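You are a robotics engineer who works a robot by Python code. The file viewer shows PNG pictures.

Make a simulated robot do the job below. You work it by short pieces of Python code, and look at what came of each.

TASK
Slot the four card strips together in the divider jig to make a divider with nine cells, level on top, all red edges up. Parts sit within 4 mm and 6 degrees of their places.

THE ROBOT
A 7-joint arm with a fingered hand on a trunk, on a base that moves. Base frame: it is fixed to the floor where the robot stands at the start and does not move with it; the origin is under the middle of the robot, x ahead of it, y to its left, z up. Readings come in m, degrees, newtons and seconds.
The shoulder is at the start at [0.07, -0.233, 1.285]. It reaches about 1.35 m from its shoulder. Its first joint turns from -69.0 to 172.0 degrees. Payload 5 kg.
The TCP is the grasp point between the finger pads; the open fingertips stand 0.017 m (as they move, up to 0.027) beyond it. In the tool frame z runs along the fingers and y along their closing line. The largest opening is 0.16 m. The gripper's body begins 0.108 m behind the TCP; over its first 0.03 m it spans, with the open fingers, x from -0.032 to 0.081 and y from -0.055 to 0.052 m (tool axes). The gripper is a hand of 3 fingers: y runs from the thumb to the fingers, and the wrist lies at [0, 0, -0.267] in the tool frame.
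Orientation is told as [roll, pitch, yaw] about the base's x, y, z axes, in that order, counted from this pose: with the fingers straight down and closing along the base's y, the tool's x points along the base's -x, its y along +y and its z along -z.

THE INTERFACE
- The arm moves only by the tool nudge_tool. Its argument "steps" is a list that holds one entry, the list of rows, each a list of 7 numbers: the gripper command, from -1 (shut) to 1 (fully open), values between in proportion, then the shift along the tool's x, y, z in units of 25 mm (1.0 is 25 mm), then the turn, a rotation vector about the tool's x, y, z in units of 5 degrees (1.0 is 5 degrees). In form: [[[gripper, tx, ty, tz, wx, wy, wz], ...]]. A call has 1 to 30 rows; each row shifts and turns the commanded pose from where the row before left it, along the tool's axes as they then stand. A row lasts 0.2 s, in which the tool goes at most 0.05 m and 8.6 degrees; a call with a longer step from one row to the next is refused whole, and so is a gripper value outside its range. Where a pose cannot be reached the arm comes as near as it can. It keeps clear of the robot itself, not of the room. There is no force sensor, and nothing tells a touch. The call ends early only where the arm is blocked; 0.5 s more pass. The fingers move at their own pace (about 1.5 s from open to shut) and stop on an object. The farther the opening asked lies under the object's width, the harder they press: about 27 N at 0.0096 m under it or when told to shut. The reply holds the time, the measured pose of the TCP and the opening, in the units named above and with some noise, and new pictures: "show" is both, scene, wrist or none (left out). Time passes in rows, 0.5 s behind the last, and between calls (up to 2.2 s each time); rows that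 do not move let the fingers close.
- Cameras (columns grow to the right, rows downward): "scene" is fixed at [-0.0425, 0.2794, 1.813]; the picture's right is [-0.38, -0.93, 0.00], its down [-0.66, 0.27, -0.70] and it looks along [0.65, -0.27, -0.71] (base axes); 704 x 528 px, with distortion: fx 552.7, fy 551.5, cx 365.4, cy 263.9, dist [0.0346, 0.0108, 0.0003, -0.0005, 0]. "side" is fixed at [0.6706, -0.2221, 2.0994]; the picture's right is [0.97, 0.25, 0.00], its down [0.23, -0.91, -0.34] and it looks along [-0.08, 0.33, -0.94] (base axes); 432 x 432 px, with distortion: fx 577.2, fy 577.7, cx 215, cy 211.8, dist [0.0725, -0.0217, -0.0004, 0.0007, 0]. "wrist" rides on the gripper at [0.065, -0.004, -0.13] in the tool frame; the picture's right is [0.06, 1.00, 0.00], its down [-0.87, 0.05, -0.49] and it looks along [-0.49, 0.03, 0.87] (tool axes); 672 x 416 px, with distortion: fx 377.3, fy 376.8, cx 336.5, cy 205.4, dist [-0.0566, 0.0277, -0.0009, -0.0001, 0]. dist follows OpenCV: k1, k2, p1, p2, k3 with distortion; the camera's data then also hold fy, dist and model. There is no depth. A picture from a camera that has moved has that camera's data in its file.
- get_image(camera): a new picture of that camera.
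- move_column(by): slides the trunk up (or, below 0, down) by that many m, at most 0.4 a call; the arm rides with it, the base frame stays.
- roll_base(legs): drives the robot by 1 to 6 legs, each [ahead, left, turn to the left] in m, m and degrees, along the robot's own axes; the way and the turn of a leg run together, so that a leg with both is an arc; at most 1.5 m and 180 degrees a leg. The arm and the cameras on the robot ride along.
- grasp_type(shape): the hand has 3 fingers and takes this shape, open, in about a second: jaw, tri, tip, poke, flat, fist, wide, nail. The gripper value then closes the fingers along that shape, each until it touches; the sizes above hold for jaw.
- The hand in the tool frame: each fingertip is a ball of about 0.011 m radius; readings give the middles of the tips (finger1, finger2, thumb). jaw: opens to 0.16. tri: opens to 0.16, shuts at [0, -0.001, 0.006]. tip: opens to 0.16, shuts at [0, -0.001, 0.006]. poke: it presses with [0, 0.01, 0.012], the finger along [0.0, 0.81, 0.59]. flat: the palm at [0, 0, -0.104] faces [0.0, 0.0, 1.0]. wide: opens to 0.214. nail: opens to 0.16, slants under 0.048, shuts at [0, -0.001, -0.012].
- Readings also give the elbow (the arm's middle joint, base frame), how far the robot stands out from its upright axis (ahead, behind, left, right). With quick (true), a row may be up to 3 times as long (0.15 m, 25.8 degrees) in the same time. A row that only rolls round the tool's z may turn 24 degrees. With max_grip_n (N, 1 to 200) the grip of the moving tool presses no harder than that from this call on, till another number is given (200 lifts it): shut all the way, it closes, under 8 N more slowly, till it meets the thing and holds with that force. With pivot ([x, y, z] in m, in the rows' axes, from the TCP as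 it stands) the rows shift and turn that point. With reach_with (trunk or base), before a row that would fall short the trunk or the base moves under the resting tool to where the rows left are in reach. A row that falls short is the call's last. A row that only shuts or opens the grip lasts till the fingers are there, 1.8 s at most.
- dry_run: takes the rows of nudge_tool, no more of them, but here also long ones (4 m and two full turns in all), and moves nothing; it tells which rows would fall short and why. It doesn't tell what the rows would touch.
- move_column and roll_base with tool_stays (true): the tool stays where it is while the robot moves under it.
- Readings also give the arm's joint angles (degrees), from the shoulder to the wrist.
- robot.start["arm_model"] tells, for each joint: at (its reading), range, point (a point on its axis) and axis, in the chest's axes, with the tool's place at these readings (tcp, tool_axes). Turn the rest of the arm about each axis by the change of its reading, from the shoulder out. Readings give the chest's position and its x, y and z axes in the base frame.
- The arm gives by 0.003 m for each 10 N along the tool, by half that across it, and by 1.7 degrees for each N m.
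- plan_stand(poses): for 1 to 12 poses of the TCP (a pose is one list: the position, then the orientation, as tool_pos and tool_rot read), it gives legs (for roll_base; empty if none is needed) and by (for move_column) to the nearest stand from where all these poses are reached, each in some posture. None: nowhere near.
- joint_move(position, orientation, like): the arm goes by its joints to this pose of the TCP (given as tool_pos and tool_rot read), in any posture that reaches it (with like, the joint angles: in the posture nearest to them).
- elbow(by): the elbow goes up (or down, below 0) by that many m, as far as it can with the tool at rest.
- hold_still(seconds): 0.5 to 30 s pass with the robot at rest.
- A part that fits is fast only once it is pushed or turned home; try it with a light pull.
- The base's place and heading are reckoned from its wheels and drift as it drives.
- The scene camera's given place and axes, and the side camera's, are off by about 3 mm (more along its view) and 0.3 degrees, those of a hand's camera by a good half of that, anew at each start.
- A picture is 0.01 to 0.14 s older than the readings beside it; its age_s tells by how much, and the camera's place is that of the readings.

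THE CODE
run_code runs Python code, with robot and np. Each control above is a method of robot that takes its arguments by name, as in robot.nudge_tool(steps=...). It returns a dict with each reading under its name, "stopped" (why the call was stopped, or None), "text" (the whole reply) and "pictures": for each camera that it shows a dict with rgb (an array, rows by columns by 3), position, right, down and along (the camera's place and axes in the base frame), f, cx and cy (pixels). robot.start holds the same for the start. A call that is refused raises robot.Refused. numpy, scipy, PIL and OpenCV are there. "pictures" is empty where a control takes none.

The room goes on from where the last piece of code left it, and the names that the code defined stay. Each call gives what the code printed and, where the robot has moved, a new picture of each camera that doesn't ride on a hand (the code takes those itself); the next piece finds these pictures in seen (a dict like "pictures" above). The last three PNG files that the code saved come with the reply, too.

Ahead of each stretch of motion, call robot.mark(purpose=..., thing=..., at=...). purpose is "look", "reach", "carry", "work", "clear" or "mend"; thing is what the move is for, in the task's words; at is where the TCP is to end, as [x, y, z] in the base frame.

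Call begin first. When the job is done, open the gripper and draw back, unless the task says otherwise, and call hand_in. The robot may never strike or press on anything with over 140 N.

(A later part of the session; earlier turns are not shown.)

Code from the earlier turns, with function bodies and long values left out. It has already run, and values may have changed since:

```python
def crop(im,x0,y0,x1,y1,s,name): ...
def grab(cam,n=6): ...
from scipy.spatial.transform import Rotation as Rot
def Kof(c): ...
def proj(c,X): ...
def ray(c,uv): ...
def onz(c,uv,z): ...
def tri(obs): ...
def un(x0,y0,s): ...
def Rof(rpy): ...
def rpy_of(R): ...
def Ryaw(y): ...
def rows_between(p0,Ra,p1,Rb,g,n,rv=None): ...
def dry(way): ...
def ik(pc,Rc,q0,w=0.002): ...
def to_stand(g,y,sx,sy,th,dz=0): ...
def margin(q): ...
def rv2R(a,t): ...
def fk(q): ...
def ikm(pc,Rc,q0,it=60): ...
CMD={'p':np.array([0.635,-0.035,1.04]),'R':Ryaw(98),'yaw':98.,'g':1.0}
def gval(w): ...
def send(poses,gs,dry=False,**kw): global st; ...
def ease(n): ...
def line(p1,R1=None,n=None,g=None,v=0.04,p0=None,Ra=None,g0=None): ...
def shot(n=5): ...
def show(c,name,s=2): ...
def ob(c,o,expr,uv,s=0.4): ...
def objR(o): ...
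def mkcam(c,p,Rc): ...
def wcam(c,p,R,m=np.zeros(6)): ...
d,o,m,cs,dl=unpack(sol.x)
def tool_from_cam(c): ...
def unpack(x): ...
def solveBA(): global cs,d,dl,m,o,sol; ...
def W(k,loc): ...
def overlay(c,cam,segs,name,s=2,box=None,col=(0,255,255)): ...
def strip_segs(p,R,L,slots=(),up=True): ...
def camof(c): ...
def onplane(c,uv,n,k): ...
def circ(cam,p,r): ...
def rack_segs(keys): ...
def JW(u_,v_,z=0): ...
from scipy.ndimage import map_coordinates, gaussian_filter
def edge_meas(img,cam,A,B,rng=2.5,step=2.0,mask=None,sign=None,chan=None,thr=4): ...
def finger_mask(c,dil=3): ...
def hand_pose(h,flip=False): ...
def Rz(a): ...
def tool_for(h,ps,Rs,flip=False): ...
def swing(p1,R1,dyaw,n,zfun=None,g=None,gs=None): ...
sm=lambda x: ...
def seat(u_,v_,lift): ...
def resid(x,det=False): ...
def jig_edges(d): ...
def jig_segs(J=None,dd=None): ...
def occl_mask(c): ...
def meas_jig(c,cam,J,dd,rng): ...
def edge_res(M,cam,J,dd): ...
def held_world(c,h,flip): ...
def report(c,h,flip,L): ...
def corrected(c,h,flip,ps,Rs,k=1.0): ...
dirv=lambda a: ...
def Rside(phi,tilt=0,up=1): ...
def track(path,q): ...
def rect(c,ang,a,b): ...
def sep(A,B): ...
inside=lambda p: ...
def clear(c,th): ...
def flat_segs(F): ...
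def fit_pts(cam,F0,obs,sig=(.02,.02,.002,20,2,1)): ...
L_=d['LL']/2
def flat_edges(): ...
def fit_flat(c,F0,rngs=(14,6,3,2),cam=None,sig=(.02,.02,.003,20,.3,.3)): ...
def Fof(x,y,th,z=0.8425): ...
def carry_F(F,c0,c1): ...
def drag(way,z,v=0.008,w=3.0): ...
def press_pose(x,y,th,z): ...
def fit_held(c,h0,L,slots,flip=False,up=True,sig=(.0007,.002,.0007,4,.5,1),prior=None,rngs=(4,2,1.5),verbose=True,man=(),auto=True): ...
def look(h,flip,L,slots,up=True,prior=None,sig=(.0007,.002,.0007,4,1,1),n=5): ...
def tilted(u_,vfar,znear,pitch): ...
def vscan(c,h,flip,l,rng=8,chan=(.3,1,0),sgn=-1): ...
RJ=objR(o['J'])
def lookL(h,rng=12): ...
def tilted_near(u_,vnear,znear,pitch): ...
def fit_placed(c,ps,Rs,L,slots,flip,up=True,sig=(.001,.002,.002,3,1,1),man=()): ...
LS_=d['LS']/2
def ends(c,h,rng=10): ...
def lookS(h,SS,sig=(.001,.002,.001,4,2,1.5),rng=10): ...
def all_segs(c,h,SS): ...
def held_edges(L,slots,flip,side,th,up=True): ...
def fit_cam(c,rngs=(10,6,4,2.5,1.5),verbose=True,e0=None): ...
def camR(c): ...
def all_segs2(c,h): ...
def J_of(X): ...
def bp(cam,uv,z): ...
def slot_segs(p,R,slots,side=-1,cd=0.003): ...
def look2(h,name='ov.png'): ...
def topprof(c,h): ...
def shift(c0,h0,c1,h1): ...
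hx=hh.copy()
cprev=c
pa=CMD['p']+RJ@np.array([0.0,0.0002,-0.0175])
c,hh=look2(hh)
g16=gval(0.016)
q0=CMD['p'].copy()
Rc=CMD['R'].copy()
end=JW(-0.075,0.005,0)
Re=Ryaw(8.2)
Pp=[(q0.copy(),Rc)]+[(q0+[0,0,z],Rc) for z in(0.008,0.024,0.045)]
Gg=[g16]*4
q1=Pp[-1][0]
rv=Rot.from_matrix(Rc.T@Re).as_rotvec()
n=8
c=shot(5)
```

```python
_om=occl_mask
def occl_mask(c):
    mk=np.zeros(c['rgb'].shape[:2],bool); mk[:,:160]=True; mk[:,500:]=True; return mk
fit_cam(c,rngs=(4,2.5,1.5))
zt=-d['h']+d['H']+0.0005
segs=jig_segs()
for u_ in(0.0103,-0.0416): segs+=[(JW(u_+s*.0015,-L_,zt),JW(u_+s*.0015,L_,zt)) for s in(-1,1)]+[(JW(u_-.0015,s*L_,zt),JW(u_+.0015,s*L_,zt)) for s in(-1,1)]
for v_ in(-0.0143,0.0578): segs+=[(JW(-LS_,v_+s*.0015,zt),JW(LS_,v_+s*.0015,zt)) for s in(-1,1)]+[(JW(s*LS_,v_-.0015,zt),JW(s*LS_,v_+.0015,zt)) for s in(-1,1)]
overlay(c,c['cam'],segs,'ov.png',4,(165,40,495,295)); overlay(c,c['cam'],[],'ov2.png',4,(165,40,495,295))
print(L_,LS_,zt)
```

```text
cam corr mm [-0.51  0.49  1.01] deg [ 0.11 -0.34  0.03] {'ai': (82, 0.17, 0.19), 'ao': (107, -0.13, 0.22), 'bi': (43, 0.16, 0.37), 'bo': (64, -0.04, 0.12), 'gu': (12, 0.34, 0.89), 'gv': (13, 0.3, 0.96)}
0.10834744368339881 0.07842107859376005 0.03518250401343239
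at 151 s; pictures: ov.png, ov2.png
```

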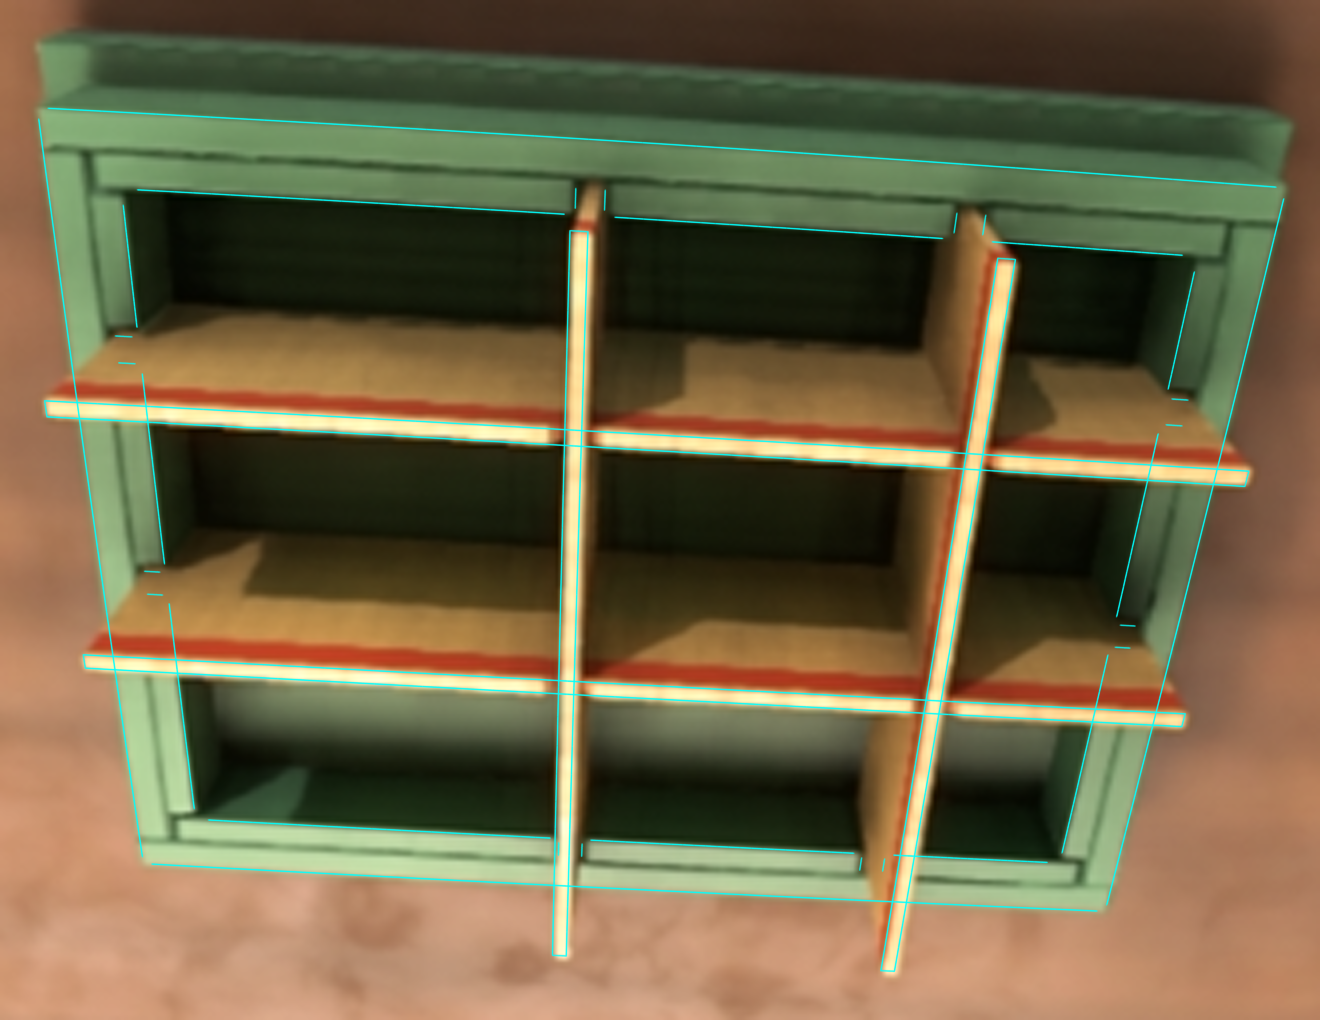

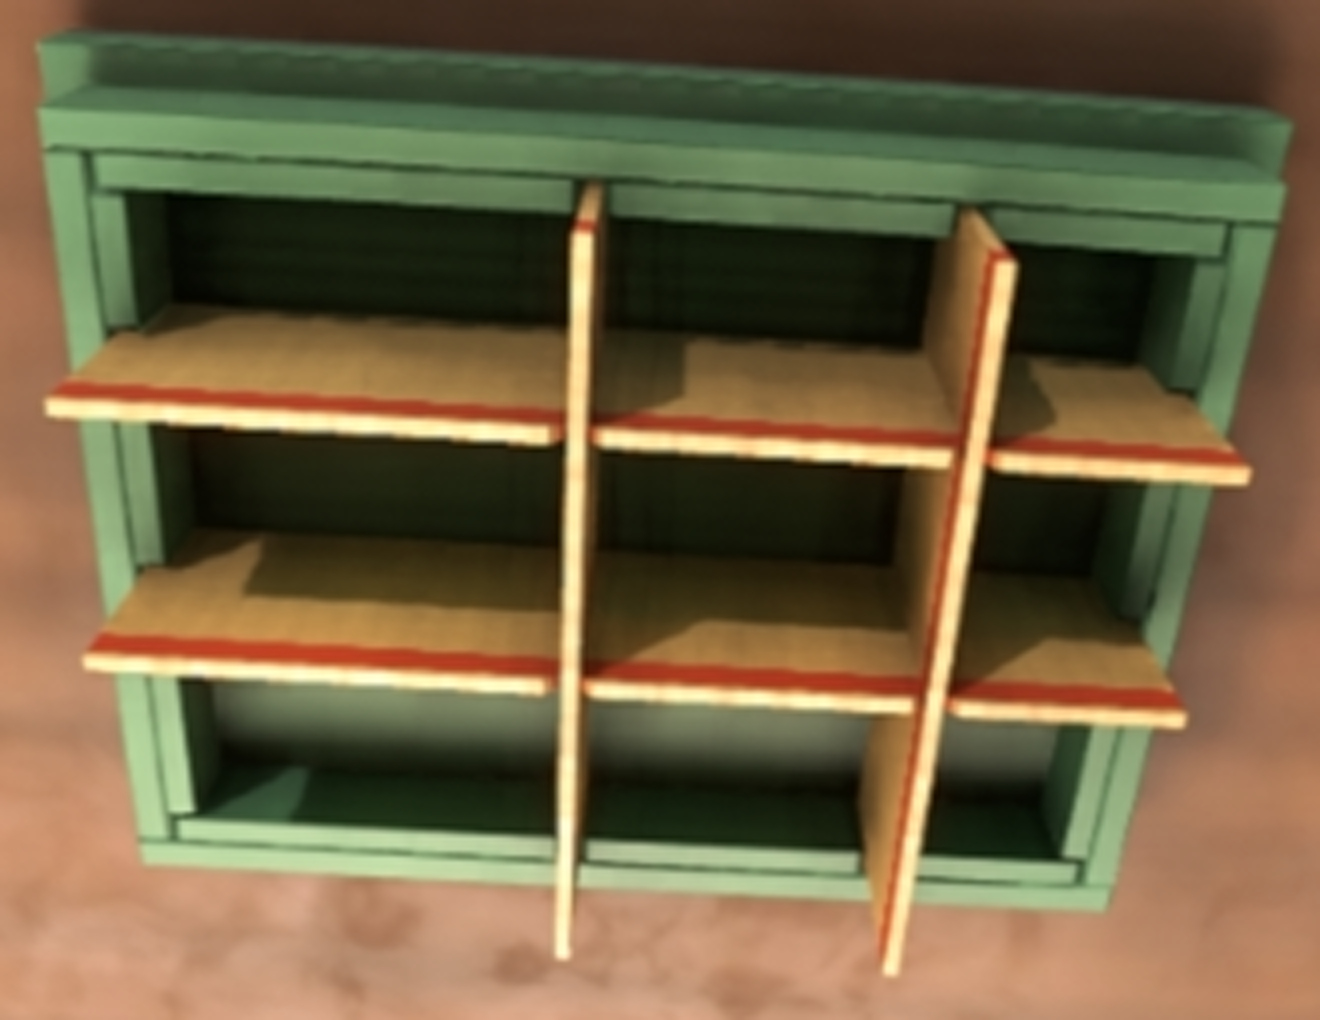

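Request:
hand_in()

```text
Handed in.
```

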